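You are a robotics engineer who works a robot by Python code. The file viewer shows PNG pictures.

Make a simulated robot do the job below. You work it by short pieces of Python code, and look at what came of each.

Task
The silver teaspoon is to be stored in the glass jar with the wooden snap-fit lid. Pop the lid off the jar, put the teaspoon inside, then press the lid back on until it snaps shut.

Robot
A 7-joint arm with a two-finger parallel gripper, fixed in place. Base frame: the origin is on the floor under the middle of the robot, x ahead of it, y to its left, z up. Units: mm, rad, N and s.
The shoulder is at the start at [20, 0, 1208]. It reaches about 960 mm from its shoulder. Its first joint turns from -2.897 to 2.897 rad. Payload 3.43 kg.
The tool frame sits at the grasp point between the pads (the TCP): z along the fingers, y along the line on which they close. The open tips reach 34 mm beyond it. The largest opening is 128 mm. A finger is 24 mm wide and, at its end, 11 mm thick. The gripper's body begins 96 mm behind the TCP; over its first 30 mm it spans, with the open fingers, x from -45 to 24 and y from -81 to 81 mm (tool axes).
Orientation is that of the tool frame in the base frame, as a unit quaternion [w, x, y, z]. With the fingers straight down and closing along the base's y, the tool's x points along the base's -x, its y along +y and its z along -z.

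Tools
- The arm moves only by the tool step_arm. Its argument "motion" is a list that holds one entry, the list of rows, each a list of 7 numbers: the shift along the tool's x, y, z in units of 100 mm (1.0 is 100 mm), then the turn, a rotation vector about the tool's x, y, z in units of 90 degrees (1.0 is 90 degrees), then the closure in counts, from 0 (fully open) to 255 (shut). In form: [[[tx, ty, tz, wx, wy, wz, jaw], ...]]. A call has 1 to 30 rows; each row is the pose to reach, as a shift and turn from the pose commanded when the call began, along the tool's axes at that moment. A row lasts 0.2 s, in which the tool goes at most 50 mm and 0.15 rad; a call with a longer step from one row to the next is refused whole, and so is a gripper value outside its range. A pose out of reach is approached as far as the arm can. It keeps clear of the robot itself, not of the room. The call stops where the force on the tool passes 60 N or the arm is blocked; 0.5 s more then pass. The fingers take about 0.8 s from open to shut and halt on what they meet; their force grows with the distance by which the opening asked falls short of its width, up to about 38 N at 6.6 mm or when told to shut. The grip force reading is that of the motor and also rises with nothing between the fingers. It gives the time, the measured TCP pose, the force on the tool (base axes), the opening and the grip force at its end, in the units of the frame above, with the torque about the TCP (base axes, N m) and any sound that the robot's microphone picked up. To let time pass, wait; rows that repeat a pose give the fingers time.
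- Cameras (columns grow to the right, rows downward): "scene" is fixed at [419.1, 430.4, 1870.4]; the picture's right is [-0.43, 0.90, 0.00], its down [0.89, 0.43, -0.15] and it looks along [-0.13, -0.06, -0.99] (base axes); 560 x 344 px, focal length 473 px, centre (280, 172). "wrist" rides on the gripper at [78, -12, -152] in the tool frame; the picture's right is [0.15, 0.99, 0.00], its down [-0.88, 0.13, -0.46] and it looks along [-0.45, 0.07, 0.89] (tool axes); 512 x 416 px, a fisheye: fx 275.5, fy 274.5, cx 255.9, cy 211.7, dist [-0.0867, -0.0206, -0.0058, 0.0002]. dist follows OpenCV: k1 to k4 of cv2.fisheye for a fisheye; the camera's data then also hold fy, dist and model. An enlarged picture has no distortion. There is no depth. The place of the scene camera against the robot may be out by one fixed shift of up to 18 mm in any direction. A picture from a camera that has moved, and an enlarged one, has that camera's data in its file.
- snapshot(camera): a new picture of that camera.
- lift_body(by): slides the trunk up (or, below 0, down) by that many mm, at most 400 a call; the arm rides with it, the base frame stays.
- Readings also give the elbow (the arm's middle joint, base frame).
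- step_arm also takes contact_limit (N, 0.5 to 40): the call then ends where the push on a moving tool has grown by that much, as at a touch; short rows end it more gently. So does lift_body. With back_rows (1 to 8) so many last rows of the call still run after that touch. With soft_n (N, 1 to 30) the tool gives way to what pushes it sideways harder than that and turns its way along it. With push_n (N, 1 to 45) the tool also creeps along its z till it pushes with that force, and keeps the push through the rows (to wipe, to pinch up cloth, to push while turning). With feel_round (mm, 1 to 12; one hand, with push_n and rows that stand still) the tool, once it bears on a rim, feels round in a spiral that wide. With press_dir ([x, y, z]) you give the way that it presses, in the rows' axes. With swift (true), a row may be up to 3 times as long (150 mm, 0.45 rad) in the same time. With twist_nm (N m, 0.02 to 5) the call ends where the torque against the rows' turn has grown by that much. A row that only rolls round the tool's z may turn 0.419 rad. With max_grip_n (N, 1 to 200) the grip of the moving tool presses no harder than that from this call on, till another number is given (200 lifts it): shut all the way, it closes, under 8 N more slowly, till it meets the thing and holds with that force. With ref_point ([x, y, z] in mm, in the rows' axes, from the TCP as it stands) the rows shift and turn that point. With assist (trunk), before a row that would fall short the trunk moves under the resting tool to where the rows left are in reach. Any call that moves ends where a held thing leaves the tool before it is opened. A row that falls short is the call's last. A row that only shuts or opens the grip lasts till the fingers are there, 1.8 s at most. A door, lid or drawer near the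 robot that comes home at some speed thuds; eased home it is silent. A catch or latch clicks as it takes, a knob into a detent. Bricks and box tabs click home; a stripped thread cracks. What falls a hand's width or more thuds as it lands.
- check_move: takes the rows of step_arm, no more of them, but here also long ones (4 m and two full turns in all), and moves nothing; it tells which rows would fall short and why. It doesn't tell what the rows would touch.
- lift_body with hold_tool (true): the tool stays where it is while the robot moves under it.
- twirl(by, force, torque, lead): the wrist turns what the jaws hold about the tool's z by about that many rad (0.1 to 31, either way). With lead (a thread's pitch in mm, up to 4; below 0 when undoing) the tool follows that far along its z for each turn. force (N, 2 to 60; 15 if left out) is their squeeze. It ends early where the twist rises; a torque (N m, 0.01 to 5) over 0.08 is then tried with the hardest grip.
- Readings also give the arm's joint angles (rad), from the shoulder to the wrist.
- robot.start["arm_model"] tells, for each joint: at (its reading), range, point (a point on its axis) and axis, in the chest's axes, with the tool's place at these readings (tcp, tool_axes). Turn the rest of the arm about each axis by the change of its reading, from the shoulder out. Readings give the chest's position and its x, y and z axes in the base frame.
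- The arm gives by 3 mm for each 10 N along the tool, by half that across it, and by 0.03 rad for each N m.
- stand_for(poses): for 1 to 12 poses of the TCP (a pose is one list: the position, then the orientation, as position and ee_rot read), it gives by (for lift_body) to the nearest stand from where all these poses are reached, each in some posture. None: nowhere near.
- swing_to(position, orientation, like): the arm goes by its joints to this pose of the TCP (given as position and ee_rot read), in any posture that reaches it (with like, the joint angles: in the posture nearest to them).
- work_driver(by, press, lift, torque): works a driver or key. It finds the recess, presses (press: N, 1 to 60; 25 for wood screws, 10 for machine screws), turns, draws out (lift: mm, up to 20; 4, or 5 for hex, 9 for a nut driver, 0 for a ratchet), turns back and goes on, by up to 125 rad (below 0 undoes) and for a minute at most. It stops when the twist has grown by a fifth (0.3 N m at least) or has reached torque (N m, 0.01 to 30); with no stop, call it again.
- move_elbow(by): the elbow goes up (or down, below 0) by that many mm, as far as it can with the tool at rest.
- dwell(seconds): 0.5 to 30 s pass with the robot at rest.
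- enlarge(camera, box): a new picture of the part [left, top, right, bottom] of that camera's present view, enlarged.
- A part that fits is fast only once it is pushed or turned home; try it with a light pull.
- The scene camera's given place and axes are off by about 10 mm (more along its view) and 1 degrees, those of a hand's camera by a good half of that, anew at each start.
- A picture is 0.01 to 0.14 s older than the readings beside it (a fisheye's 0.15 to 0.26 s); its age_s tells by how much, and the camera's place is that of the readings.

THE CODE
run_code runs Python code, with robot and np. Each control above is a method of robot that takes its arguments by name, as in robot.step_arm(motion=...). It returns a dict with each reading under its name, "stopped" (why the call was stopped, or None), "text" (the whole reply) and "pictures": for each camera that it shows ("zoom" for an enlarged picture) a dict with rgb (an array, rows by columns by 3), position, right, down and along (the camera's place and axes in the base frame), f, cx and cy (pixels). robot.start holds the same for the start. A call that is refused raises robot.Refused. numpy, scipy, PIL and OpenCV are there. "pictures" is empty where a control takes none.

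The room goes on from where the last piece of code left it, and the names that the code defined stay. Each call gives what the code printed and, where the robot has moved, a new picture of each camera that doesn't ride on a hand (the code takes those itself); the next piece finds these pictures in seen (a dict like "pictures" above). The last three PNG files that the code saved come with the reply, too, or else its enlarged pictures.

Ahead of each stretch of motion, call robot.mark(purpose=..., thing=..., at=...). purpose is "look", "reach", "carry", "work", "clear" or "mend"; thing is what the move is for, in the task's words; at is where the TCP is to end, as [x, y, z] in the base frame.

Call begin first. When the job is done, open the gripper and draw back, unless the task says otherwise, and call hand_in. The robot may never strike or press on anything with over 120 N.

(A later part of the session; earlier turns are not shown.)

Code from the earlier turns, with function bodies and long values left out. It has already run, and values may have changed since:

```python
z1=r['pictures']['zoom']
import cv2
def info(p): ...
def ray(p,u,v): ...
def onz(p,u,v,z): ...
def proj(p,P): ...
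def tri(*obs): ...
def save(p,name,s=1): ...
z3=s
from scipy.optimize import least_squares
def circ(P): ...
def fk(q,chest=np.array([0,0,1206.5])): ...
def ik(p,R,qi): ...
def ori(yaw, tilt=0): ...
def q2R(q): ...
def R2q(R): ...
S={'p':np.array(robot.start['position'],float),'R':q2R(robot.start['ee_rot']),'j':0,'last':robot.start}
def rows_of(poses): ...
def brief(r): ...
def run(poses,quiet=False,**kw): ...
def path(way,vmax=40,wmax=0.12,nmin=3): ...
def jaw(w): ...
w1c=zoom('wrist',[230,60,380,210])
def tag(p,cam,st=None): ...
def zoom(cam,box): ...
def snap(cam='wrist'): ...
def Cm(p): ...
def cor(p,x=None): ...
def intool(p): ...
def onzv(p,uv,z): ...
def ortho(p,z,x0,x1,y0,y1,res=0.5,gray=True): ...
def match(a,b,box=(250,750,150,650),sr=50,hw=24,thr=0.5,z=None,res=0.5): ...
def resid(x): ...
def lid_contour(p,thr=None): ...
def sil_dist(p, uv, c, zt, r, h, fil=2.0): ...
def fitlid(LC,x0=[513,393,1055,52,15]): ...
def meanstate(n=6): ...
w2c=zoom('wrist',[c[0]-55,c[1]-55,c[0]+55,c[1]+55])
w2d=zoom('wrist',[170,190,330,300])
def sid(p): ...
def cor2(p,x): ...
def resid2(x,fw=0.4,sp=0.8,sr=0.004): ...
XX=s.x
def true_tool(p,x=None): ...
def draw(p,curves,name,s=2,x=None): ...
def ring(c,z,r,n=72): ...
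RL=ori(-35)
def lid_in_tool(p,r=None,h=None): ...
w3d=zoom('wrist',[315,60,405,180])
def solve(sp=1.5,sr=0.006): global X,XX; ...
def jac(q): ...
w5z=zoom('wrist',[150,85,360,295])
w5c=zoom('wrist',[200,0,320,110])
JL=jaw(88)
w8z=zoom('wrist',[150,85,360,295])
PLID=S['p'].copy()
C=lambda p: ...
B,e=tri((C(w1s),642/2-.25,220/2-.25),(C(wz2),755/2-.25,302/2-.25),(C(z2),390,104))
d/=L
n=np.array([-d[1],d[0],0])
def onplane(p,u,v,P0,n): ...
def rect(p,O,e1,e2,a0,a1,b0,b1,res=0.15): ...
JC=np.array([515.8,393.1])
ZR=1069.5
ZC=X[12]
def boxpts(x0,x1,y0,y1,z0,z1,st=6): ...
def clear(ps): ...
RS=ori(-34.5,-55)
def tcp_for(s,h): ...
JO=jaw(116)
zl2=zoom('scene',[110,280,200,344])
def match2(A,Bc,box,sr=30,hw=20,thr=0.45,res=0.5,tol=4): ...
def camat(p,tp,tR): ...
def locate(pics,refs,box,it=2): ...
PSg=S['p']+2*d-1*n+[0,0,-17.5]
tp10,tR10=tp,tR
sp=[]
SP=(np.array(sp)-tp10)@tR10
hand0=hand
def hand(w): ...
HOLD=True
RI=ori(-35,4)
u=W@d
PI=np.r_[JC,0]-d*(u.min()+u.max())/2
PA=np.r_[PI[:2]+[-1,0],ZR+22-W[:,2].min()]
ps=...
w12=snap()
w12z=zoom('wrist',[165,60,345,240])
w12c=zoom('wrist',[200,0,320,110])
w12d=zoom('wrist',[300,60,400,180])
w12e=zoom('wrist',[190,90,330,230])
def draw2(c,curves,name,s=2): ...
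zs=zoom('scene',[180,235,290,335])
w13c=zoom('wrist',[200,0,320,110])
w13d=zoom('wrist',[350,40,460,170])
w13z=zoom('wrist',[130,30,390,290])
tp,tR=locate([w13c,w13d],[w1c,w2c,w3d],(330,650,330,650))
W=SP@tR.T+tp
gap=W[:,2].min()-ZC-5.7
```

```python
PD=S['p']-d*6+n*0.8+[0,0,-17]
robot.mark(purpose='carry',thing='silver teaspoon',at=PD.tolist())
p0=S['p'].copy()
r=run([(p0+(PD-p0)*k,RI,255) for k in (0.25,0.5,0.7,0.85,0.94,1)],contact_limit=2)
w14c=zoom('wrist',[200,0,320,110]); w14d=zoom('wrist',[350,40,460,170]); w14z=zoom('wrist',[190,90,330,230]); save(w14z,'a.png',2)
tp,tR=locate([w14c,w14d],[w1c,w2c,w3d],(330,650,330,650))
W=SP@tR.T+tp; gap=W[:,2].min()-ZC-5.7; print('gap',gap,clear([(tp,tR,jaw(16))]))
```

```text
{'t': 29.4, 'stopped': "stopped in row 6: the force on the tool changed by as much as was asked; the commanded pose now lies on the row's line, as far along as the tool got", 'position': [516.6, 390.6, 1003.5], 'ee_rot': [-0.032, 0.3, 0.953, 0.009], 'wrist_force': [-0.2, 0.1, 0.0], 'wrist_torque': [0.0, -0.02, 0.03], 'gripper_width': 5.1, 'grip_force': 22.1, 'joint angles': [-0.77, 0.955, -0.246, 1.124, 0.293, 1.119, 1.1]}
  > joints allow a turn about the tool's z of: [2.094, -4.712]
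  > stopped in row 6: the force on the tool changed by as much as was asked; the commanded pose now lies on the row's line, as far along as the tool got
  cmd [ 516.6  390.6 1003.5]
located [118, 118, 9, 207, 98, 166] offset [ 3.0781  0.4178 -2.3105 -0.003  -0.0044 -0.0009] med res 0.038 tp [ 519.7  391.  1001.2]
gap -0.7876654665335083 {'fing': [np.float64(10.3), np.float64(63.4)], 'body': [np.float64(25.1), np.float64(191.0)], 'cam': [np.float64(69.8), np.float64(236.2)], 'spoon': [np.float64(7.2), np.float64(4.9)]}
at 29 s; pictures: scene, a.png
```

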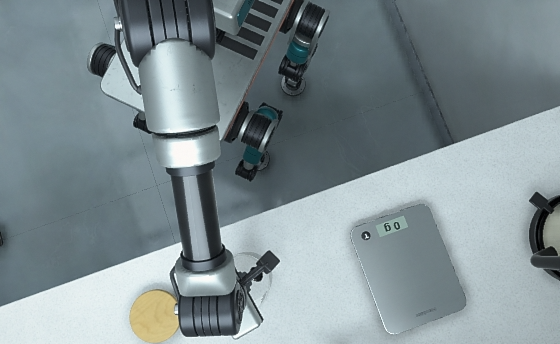

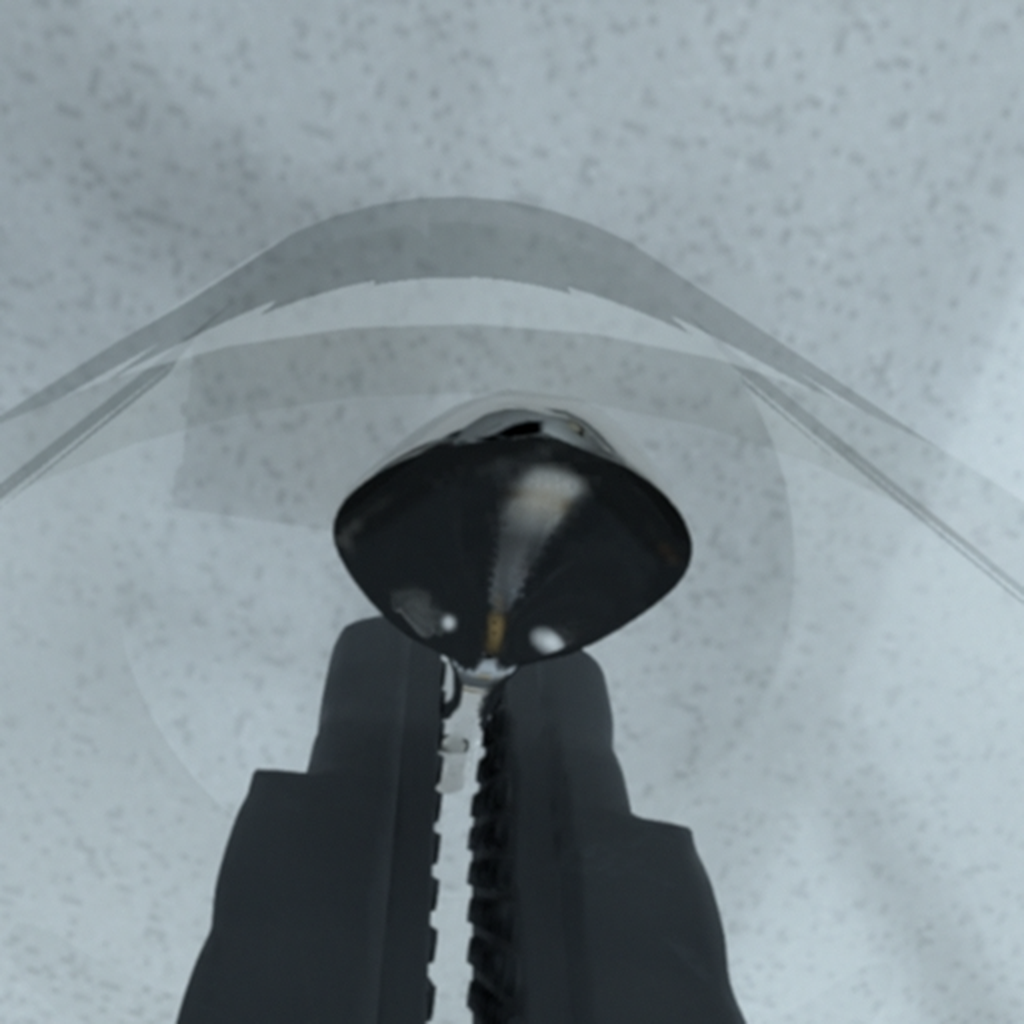

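```python
S['p']=p0+(PD-p0)*0.87; S['R']=RI; HOLD=False
robot.mark(purpose='clear',thing='silver teaspoon',at=S['p'].tolist())
r=run([(S['p'],RI,jaw(17))],max_grip_n=200)
w15z=zoom('wrist',[190,90,330,230]); save(w15z,'a.png',2)
lc=lid_contour(zl2,12)[::6]; lc=lc[lc[:,1]<340]
s=least_squares(lambda y:sil_dist(C(zl2),lc,y[:2],y[2],XX[16],14),[655,265,928],loss='soft_l1',f_scale=0.3); print(s.x)
s=least_squares(lambda y:sil_dist(C(zl2),lc,y[:2],ZC+25,XX[16],14),[655,265],loss='soft_l1',f_scale=0.3); print(s.x)
tp8,tR8=locate([w8z],[zl2,w2d,z1],(520,760,160,400))
```

```text
{'t': 30.0, 'stopped': None, 'position': [517.0, 391.2, 1004.8], 'ee_rot': [-0.036, 0.299, 0.953, 0.012], 'wrist_force': [0.6, 0.8, -0.2], 'wrist_torque': [-0.04, -0.03, 0.01], 'gripper_width': 16.9, 'grip_force': 0.1, 'joint angles': [-0.764, 0.951, -0.241, 1.127, 0.298, 1.119, 1.093]}
  > mean force: [-0.35, 0.02, -0.49]
  > joints allow a turn about the tool's z of: [2.094, -4.712]
  cmd [ 517.1  391.  1003.2]
[657.29758448 263.84805937 928.18372895]
[657.320904   263.83185732]
located [28, 27, 14] offset [ 4.5053 -0.2216 -3.2034  0.0008 -0.0016  0.0008] med res 0.053 tp [657.3 263.7 951.6]
at 30 s; pictures: scene, a.png
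```

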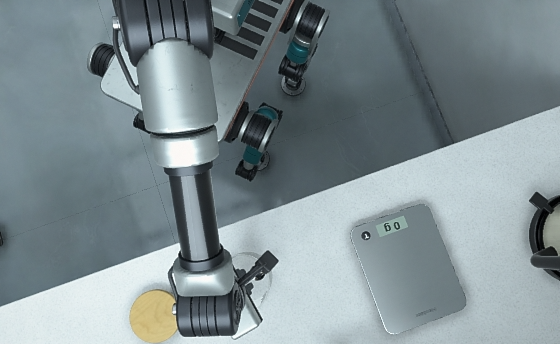

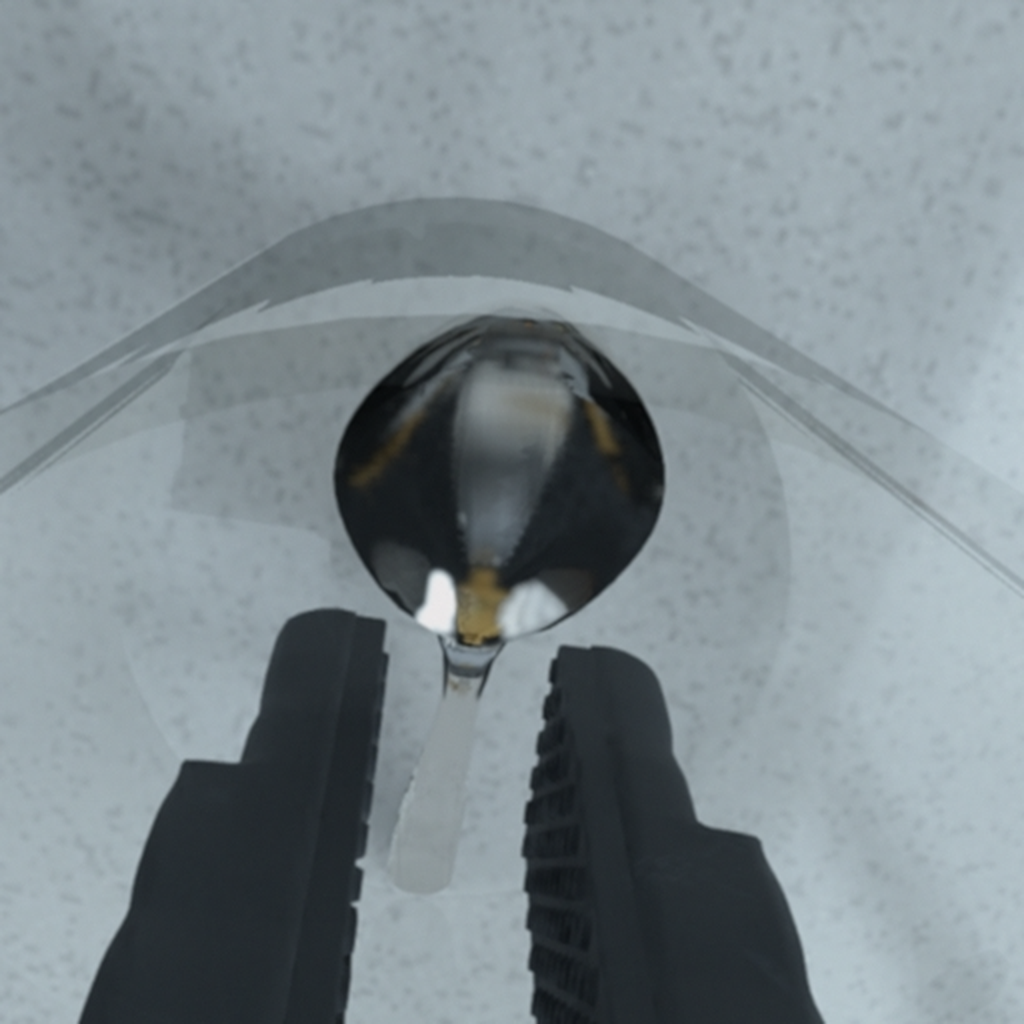

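```python
p0=S['p'].copy(); J17=jaw(17)
ps=path([(p0+[0,0,105],ori(-35,3),J17),(p0+[12,-11,138],ori(-35,2),J17),([590,325,1140],RL,jaw(60)),([645,274,1090],RL,jaw(105)),([655,265,1030],RL,JO),([655,265,975],RL,JO)],vmax=38)
print(len(ps),clear(ps)); print([(p[0].round().tolist(),clear([p])['fing'][0]) for p in ps])
k=next(i for i,p in enumerate(ps) if p[0][2]>1125)
assert clear(ps)['fing'][0]>8
robot.mark(purpose='reach',thing='wooden lid of the glass jar',at=PLID.tolist())
r=run(ps+ps[-1:])
w16z=zoom('wrist',[150,85,360,295]); save(w16z,'a.png',2); print(lid_in_tool(w16z))
zj2=zoom('scene',[200,245,280,325]); save(zj2,'b.png',2)
tp,tR=locate([w16z],[zl2,w2d,z1],(520,760,160,400))
```

```text
17 {'fing': [np.float64(10.7), np.float64(37.9)], 'body': [np.float64(31.9), np.float64(167.9)], 'cam': [np.float64(54.5), np.float64(206.9)]}
[([517.0, 391.0, 1009.0], np.float64(10.7)), ([517.0, 391.0, 1024.0], np.float64(11.1)), ([517.0, 391.0, 1047.0], np.float64(11.9)), ([517.0, 391.0, 1075.0], np.float64(12.8)), ([517.0, 391.0, 1105.0], np.float64(20.1)), ([526.0, 383.0, 1139.0], np.float64(37.7)), ([544.0, 366.0, 1141.0], np.float64(37.3)), ([571.0, 342.0, 1141.0], np.float64(39.5)), ([595.0, 320.0, 1139.0], np.float64(58.5)), ([619.0, 298.0, 1126.0], np.float64(81.4)), ([639.0, 280.0, 1103.0], np.float64(105.3)), ([649.0, 271.0, 1078.0], np.float64(119.2)), ([654.0, 266.0, 1046.0], np.float64(127.0)), ([655.0, 265.0, 1017.0], np.float64(128.3)), ([655.0, 265.0, 994.0], np.float64(128.3)), ([655.0, 265.0, 980.0], np.float64(128.3)), ([655.0, 265.0, 975.0], np.float64(128.3))]
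{'t': 33.8, 'stopped': None, 'position': [654.5, 263.0, 976.3], 'ee_rot': [-0.003, 0.3, 0.954, -0.001], 'wrist_force': [-0.5, -0.6, 0.1], 'wrist_torque': [0.02, 0.01, -0.02], 'gripper_width': 116.5, 'grip_force': 0.1, 'joint angles': [-0.48, 1.189, -0.248, 0.737, 0.246, 1.241, 0.915]}
  > joints allow a turn about the tool's z of: [2.269, -4.189]
  cmd [655. 265. 975.]
(array([ 0.69, -0.73, 48.44]), np.float64(0.15))
located [33, 39, 15] offset [ 4.1528  0.8441 -0.4128  0.0002 -0.0028 -0.001 ] med res 0.05 tp [658.7 263.8 975.9]
at 34 s; pictures: scene, a.png, b.png
```

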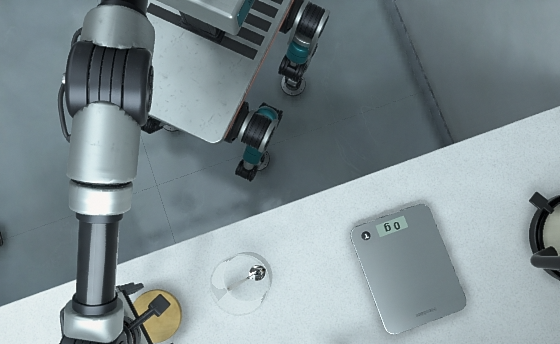

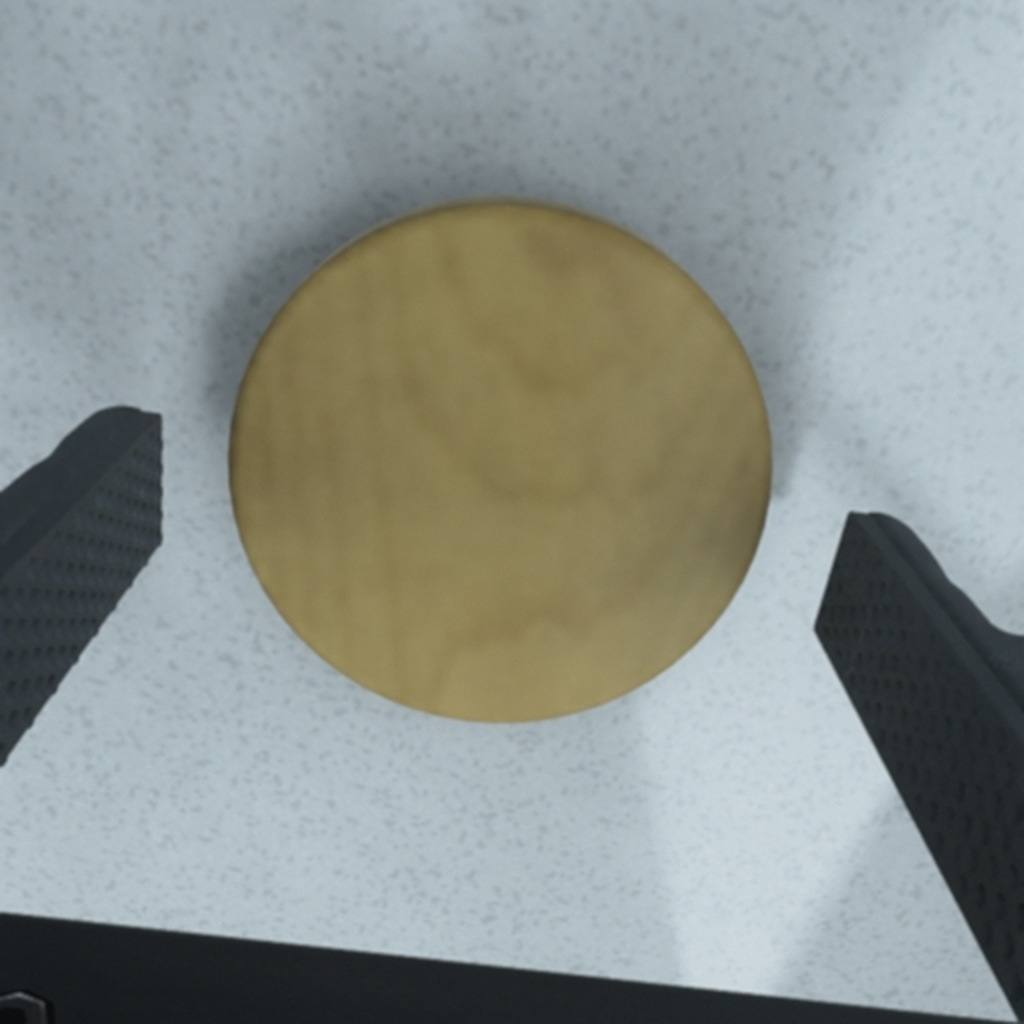

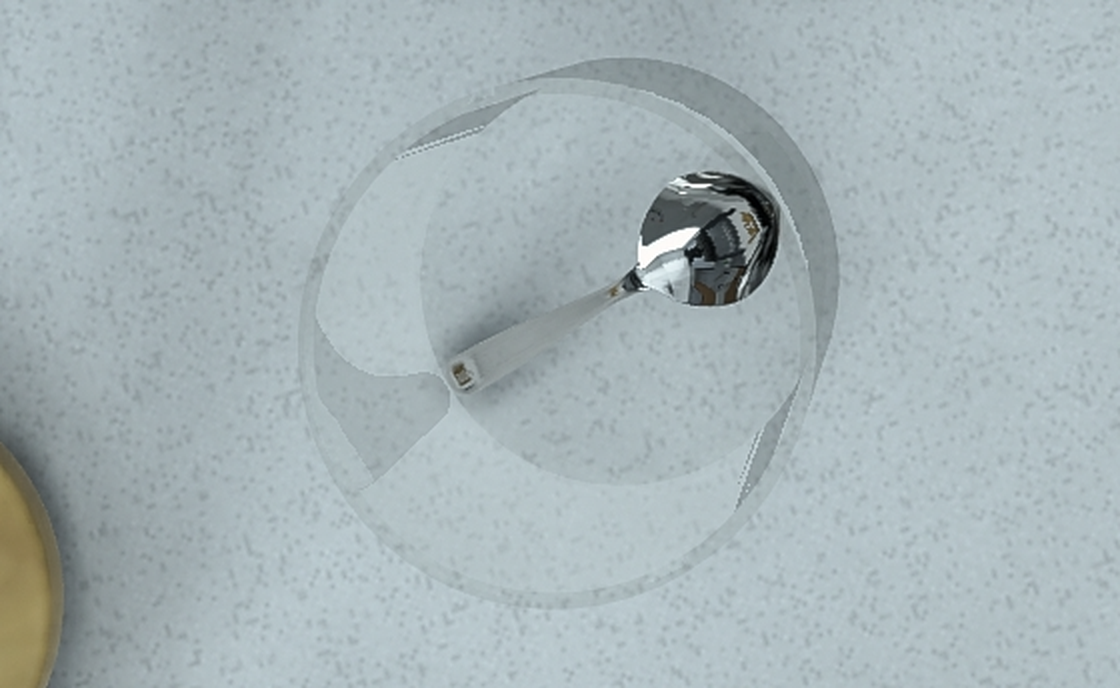

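```python
P=np.array([654.6,265,953.0])
robot.mark(purpose='reach',thing='wooden lid of the glass jar',at=P.tolist())
r=run(path([(P,RL,jaw(109))],vmax=9)+[(P,RL,jaw(102)),(P,RL,JL)])
w17z=zoom('wrist',[150,85,360,295]); save(w17z,'a.png',2); print(lid_in_tool(w17z))
tp17,tR17=locate([w17z],[zl2,w2d,z1],(520,760,160,400)); print(tR17[:,2])
tp5,tR5=locate([w5z,w5c],[w1c,w2c,w3d],(330,650,330,650)); print(tR5[:,2], tp5+tR5@lid_in_tool(w5z)[0])
```

```text
{'t': 35.7, 'stopped': None, 'position': [653.5, 264.1, 953.1], 'ee_rot': [-0.003, 0.3, 0.954, -0.001], 'wrist_force': [-0.1, 0.6, 0.3], 'wrist_torque': [-0.03, 0.0, -0.01], 'gripper_width': 98.8, 'grip_force': 38.1, 'joint angles': [-0.48, 1.22, -0.244, 0.738, 0.248, 1.208, 0.913]}
  > mean force: [-0.16, -0.01, -0.43]
  > joints allow a turn about the tool's z of: [2.269, -4.189]
  cmd [654.6 265.  953. ]
(array([ 0.3 , -0.13, 22.01]), np.float64(0.13))
located [27, 26, 14] offset [ 4.4105 -0.5365 -3.4914  0.0005 -0.0028 -0.0006] med res 0.055 tp [657.9 263.6 949.6]
[-0.00353865  0.00039919 -0.99999366]
located [79, 55, 72, 209, 211, 35] offset [ 2.9002  0.491  -2.7945  0.0003 -0.0033  0.0007] med res 0.017 tp [ 515.9  392.9 1106.8]
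[ 0.00210521 -0.0034786  -0.99999173] [ 516.48111713  393.02065558 1082.48602309]
at 36 s; pictures: scene, a.png
```

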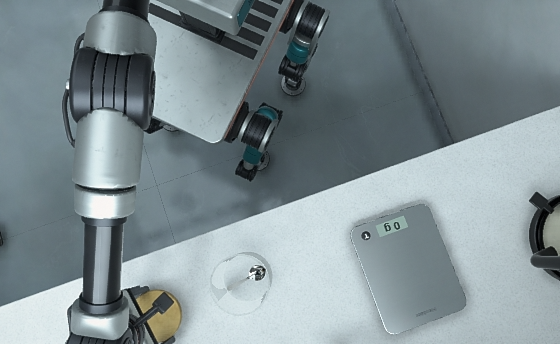

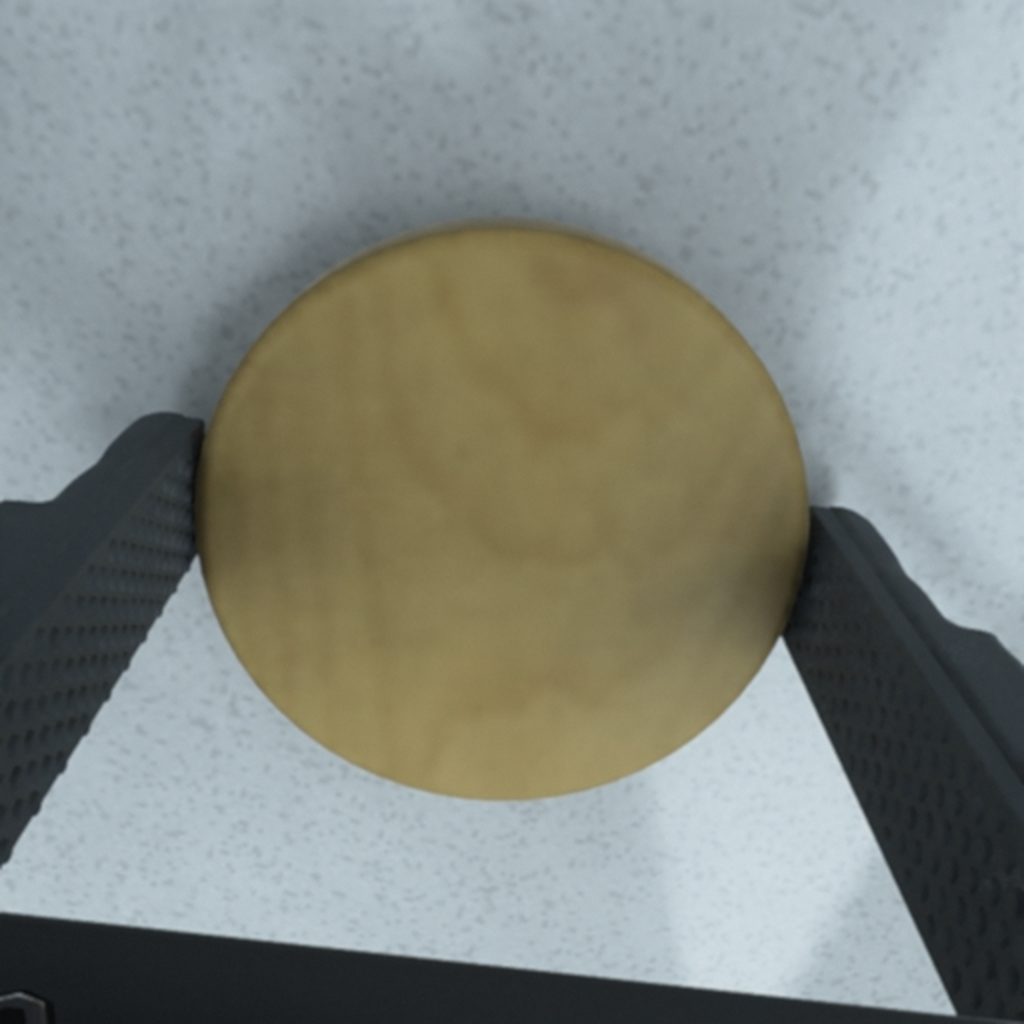

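```python
JC=np.array([515.55,393.1]); p0=S['p'].copy()
SP=np.vstack([ring([0,0],22,50),ring([0,0],36,50),ring([0,0],47,46)]); HOLD=True
ps=path([(p0+[0,0,60],RL,JL),([636,282,1112],RL,JL),([580,333,1152],RL,JL),([525,383,1147],RL,JL),([513.5,393,1128],RL,JL)],vmax=35)
print(len(ps),clear(ps[:-4]),clear(ps))
robot.mark(purpose='carry',thing='wooden lid of the glass jar',at=[513.5,393,1107])
r=run(ps+ps[-1:])
def lidcheck(name='a.png'):
    a=zoom('wrist',[150,85,360,295]); b=zoom('wrist',[200,0,320,110]); c=zoom('wrist',[315,60,405,180]); save(a,name,2)
    l,e=lid_in_tool(a); tp,tR=locate([a,b,c],[w1c,w2c,w3d],(330,650,330,650)); top=tp+tR@l
    print('lid in tool',l,e,'top',top.round(2),'off',(top[:2]-JC).round(2),'axis',tR[:,2].round(4)); return top,tR,a
top,tR,w18=lidcheck()
```

```text
14 {'fing': [np.float64(50.2), np.float64(21.9)], 'body': [np.float64(83.5), np.float64(151.9)], 'cam': [np.float64(43.9), np.float64(190.9)], 'spoon': [np.float64(34.6), np.float64(8.9)]} {'fing': [np.float64(24.5), np.float64(21.9)], 'body': [np.float64(83.5), np.float64(151.9)], 'cam': [np.float64(43.9), np.float64(190.9)], 'spoon': [np.float64(11.5), np.float64(8.9)]}
{'t': 38.9, 'stopped': None, 'position': [512.0, 390.9, 1129.1], 'ee_rot': [-0.003, 0.3, 0.954, -0.001], 'wrist_force': [0.1, 0.4, 0.1], 'wrist_torque': [0.0, 0.0, 0.03], 'gripper_width': 98.8, 'grip_force': 38.3, 'joint angles': [-0.817, 0.812, -0.297, 1.03, 0.223, 1.332, 1.166]}
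  > joints allow a turn about the tool's z of: [2.094, -4.538]
  cmd [ 513.5  393.  1128. ]
located [80, 55, 82, 229, 232, 43, 121, 45, 215] offset [ 6.351  -0.6624  1.8004 -0.0003 -0.0054 -0.0014] med res 0.019 tp [ 518.4  390.2 1130.9]
lid in tool [ 0.12  0.23 22.07] 0.14 top [ 518.37  390.48 1108.83] off [ 2.82 -2.62] axis [-0.0009 -0.0004 -1.    ]
at 39 s; pictures: scene, a.png
```

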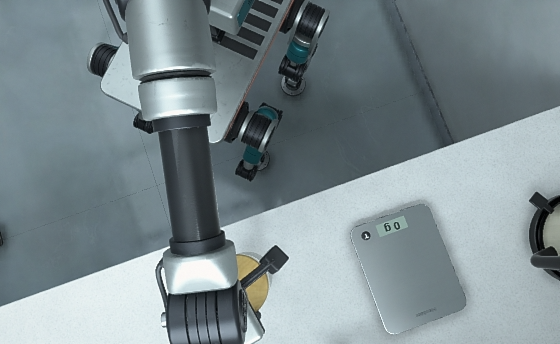

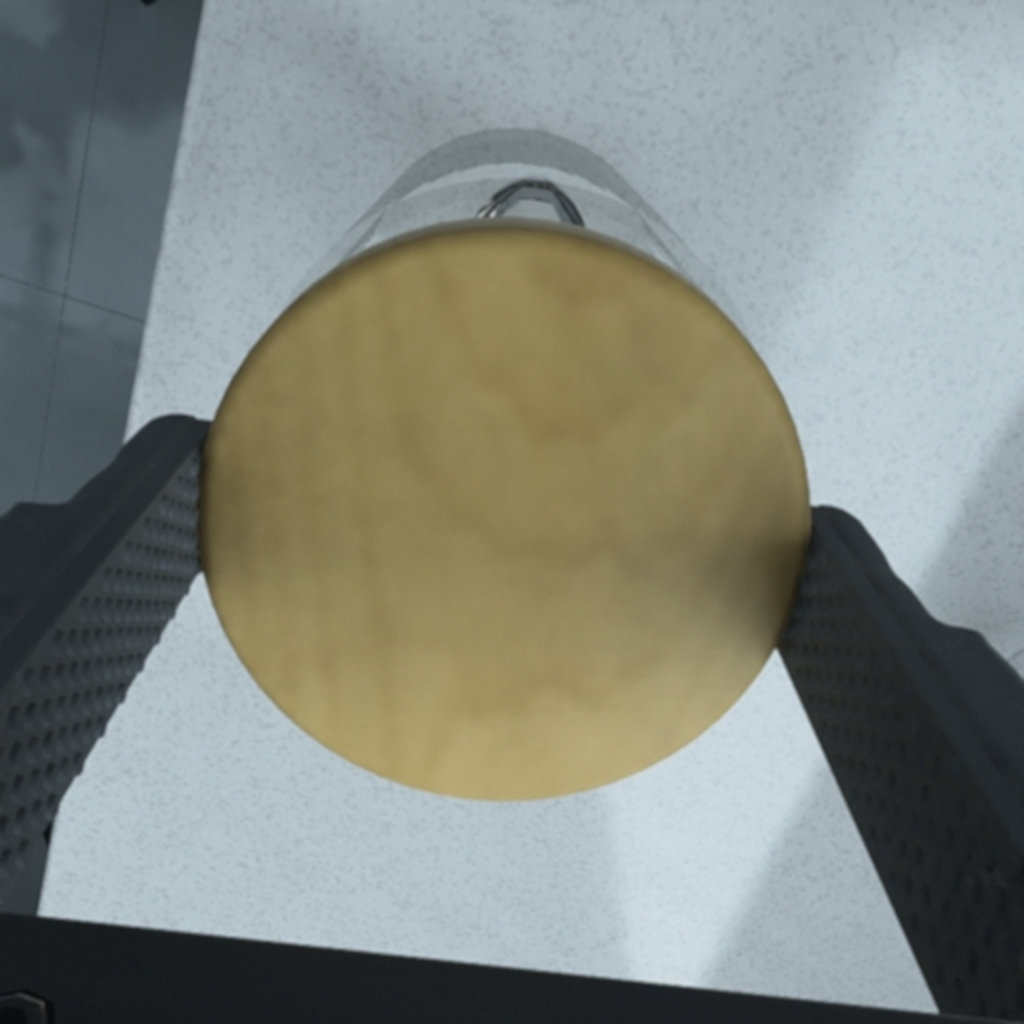

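```python
P=S['p']+[-1.6,1.2,-10]
robot.mark(purpose='carry',thing='wooden lid of the glass jar',at=[P[0],P[1],1107])
r=run(path([(P,RL,JL)],vmax=5))
top,tR,w19=lidcheck()
```

```text
{'t': 39.9, 'stopped': None, 'position': [512.5, 393.0, 1117.6], 'ee_rot': [-0.003, 0.3, 0.954, -0.001], 'wrist_force': [1.2, 0.1, -0.9], 'wrist_torque': [0.0, -0.02, -0.05], 'gripper_width': 98.8, 'grip_force': 38.0, 'joint angles': [-0.822, 0.817, -0.293, 1.051, 0.225, 1.306, 1.166]}
  > joints allow a turn about the tool's z of: [2.094, -4.538]
  cmd [ 511.9  394.2 1118. ]
located [88, 63, 80, 218, 222, 38, 121, 45, 215] offset [ 3.1192  0.3107  0.1212  0.0011 -0.0045 -0.0006] med res 0.018 tp [ 515.6  393.3 1117.7]
lid in tool [ 0.13  0.19 22.1 ] 0.13 top [ 515.58  393.56 1095.62] off [0.03 0.46] axis [-0.0018  0.001  -1.    ]
at 40 s; pictures: scene, a.png
```

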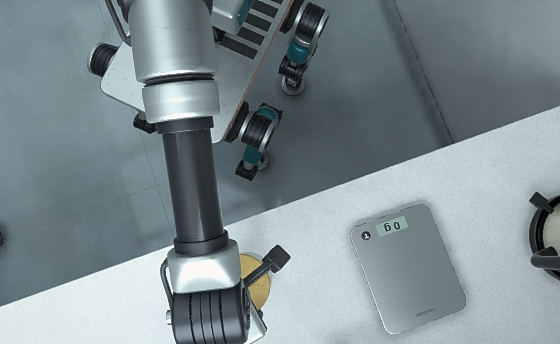

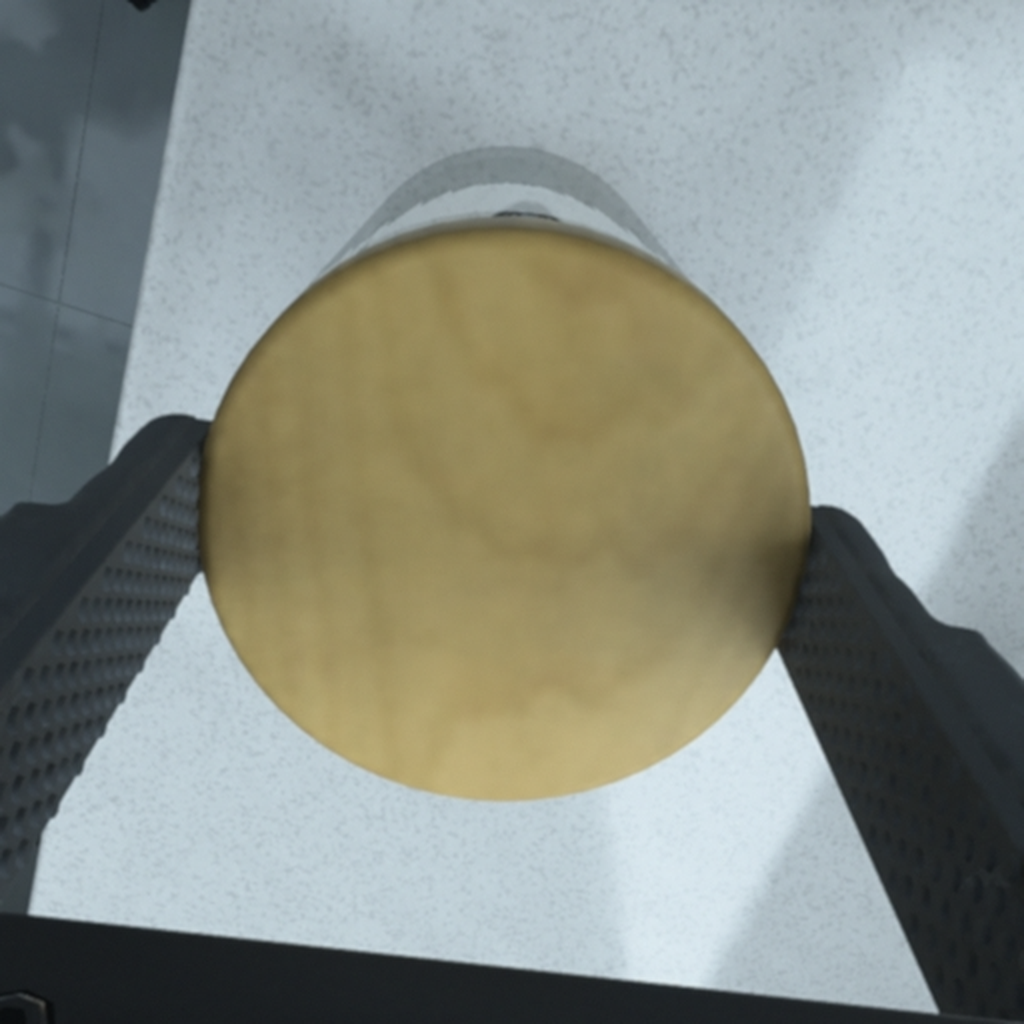

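```python
p0=S['p'].copy()
robot.mark(purpose='work',thing='wooden lid of the glass jar',at=[p0[0],p0[1],1105])
r=run([(p0+[0,-0.3,-k],RL,JL) for k in (2,4.5,7,9.5,12,14,16,17.5,19,20)],contact_limit=25)
top,tR,w20=lidcheck()
```

```text
{'t': 42.1, 'stopped': None, 'position': [512.8, 392.3, 1106.4], 'ee_rot': [-0.002, 0.3, 0.954, 0.0], 'wrist_force': [0.4, -1.4, 15.2], 'wrist_torque': [-0.09, 0.12, 0.0], 'gripper_width': 98.8, 'grip_force': 37.8, 'joint angles': [-0.819, 0.831, -0.29, 1.061, 0.225, 1.281, 1.162]}
  > joints allow a turn about the tool's z of: [2.094, -4.538]
  > heard: snap
  cmd [ 511.9  393.9 1098. ]
located [79, 55, 72, 212, 215, 35, 120, 45, 216] offset [ 3.0684  0.075  -1.6557  0.0002 -0.0042 -0.0007] med res 0.018 tp [ 515.9  392.4 1104.7]
lid in tool [ 0.1   0.2  22.14] 0.15 top [ 515.91  392.63 1082.6 ] off [ 0.36 -0.47] axis [ 0.0004  0.0014 -1.    ]
at 42 s; pictures: scene, a.png
```

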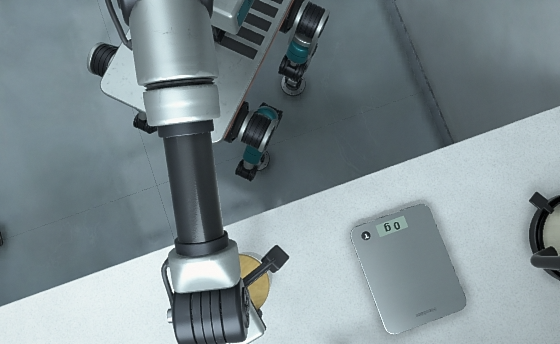

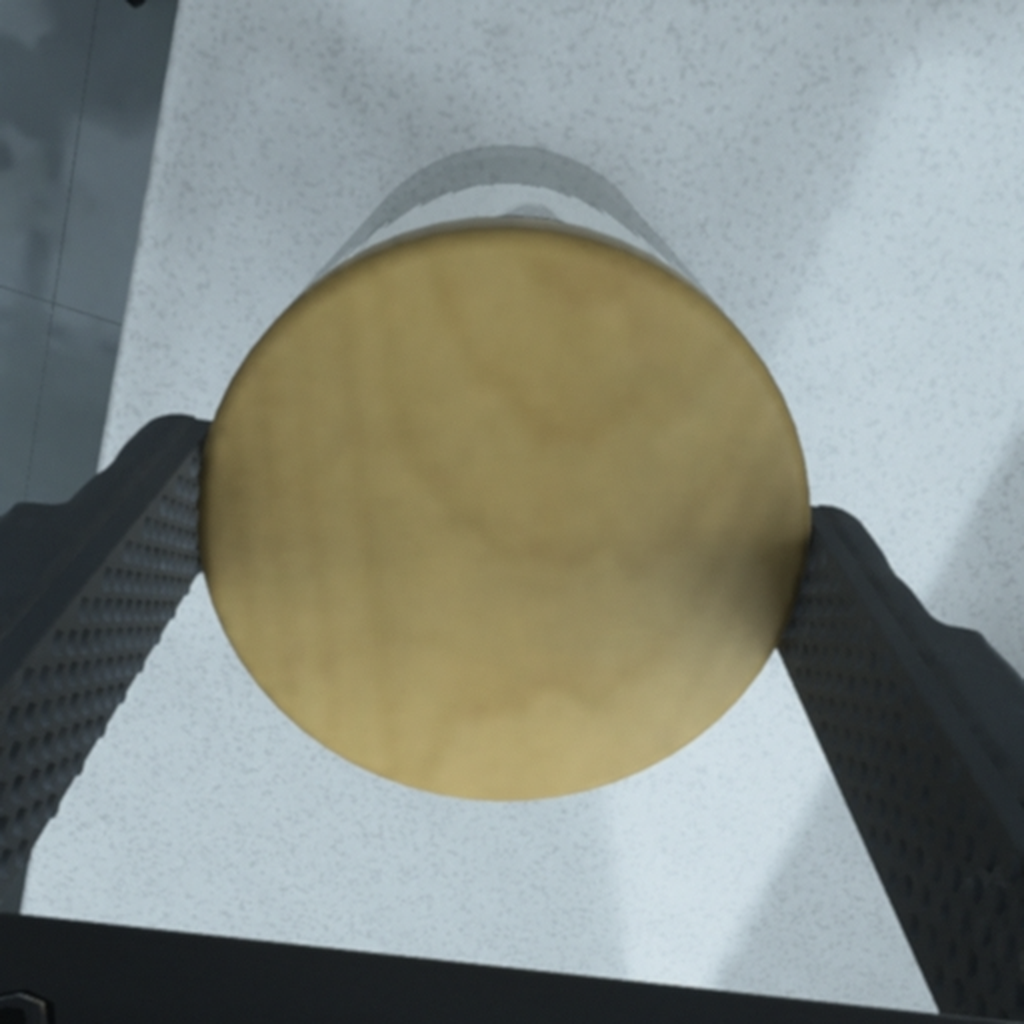

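```python
HOLD=False
p1=S['p']+[0,0,6]; PE=np.array([405,425,1205.])
robot.mark(purpose='clear',thing='wooden lid of the glass jar',at=PE.tolist())
r=run([(S['p']+[0,0,3.5],RL,JL),(p1,RL,JL),(p1,RL,0)])
assert r['gripper_width']>120
ps=path([(p1+[-1,0,40],RL,0),([470,405,1188],RL,0),(PE,RL,0)],vmax=32); print(clear(ps))
r=run(ps)
wf=snap(); save(wf,'a.png',2)
c=proj(cor(wf),[516,393,1010])[0]
wfz=zoom('wrist',[c[0]-70,c[1]-70,c[0]+70,c[1]+70]); save(wfz,'b.png',2)
zf=zoom('scene',[200,245,280,325]); save(zf,'c.png',2)
for z_ in (z3,zf):
    lc=lid_contour(z_,12)[::4]; print(least_squares(lambda y:sil_dist(C(z_),lc,y[:2],y[2],XX[16],XX[17]),[516,393,1082],loss='soft_l1',f_scale=0.3).x)
```

```text
{'t': 43.1, 'stopped': None, 'position': [510.4, 392.6, 1104.4], 'ee_rot': [-0.002, 0.3, 0.954, 0.0], 'wrist_force': [-0.1, -0.4, 0.5], 'wrist_torque': [0.0, 0.03, -0.02], 'gripper_width': 127.3, 'grip_force': 0.0, 'joint angles': [-0.822, 0.824, -0.29, 1.077, 0.225, 1.271, 1.164]}
  > joints allow a turn about the tool's z of: [2.094, -4.538]
  cmd [ 511.9  393.9 1104. ]
{'fing': [np.float64(15.8), np.float64(176.4)], 'body': [np.float64(140.0), np.float64(306.4)], 'cam': [np.float64(179.2), np.float64(345.4)]}
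{'t': 45.1, 'stopped': None, 'position': [406.0, 423.6, 1205.0], 'ee_rot': [0.0, 0.299, 0.954, 0.002], 'wrist_force': [-0.1, -0.9, 0.0], 'wrist_torque': [0.0, 0.0, -0.03], 'gripper_width': 127.3, 'grip_force': 0.1, 'joint angles': [-1.007, 0.576, -0.29, 1.215, 0.161, 1.374, 1.34]}
  > joints allow a turn about the tool's z of: [1.92, -4.712]
  cmd [ 405.  425. 1205.]
[ 516.33272916  393.10637697 1083.45949734]
[ 516.3254449   392.71336354 1081.328307  ]
at 45 s; pictures: scene, a.png, b.png, c.png
```

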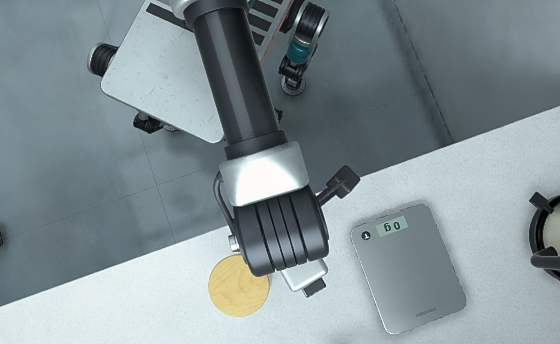

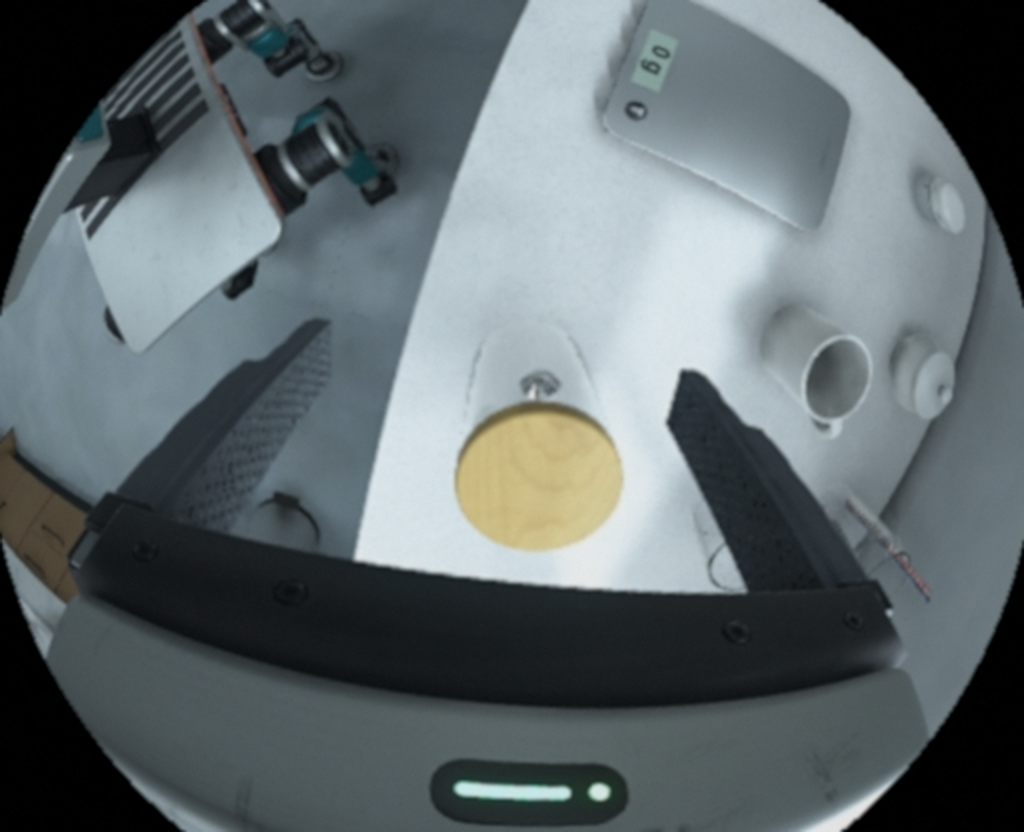

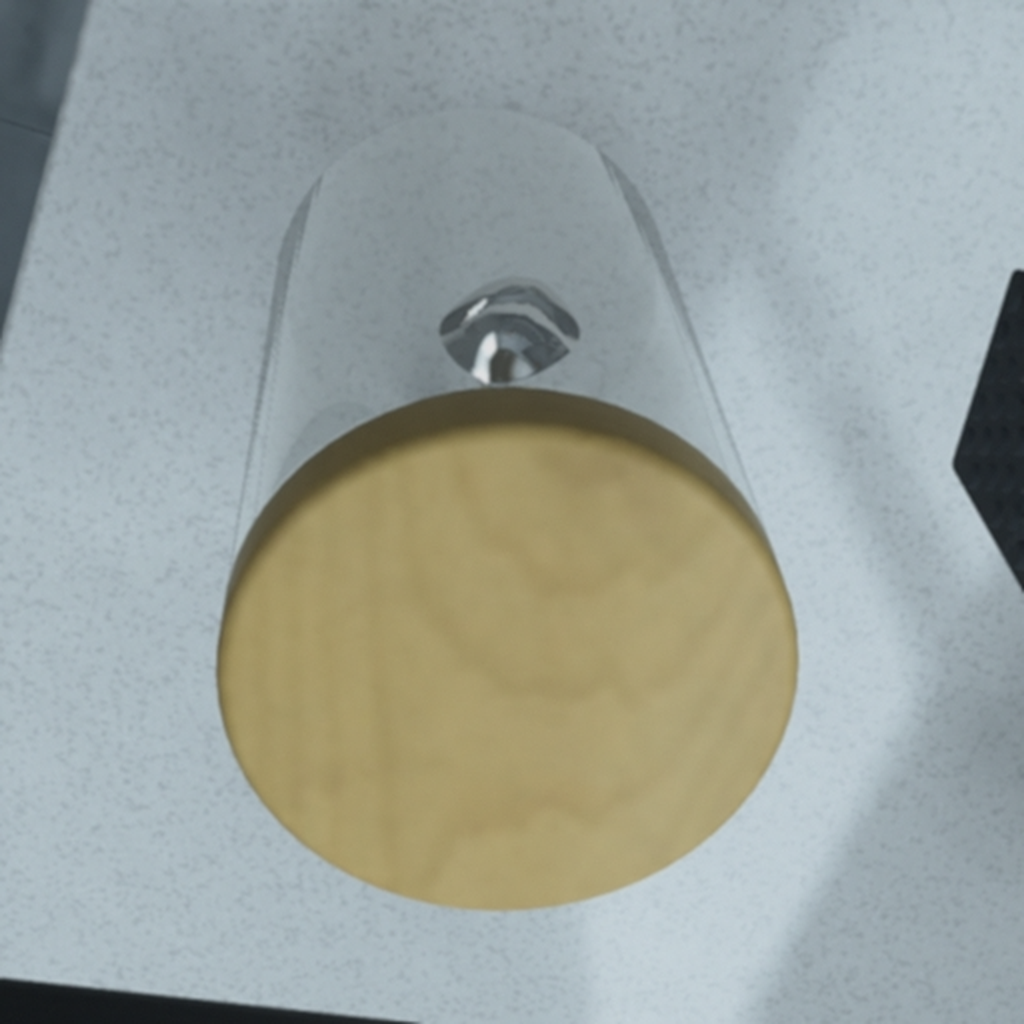

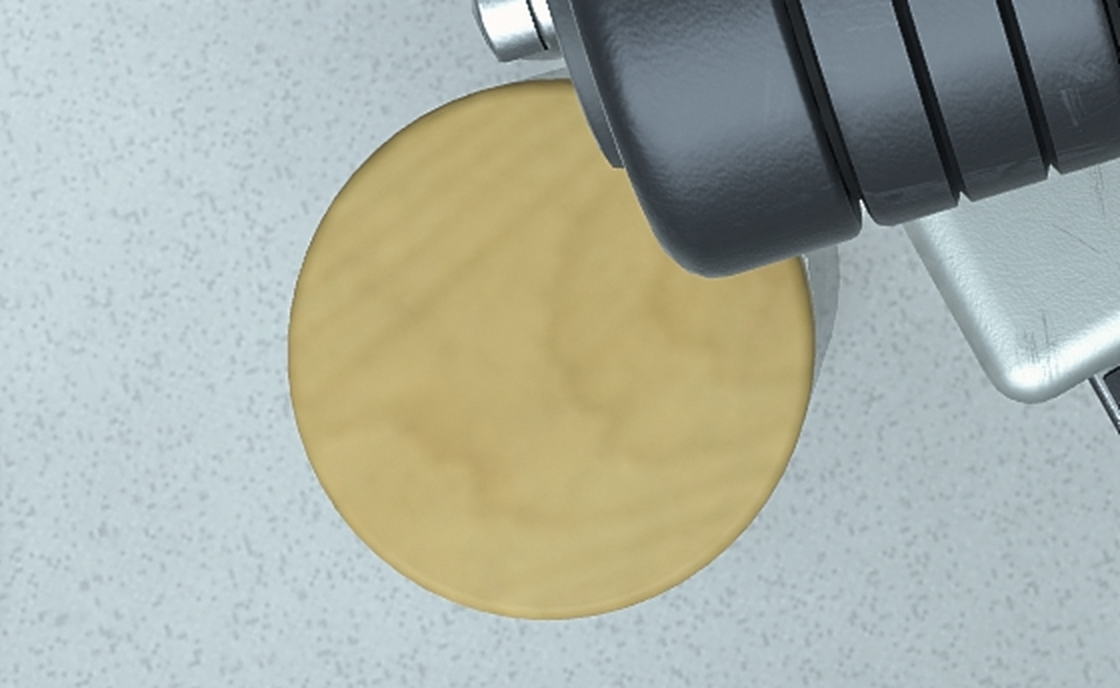

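Request:
hand_in()

```text
Handed in.
```

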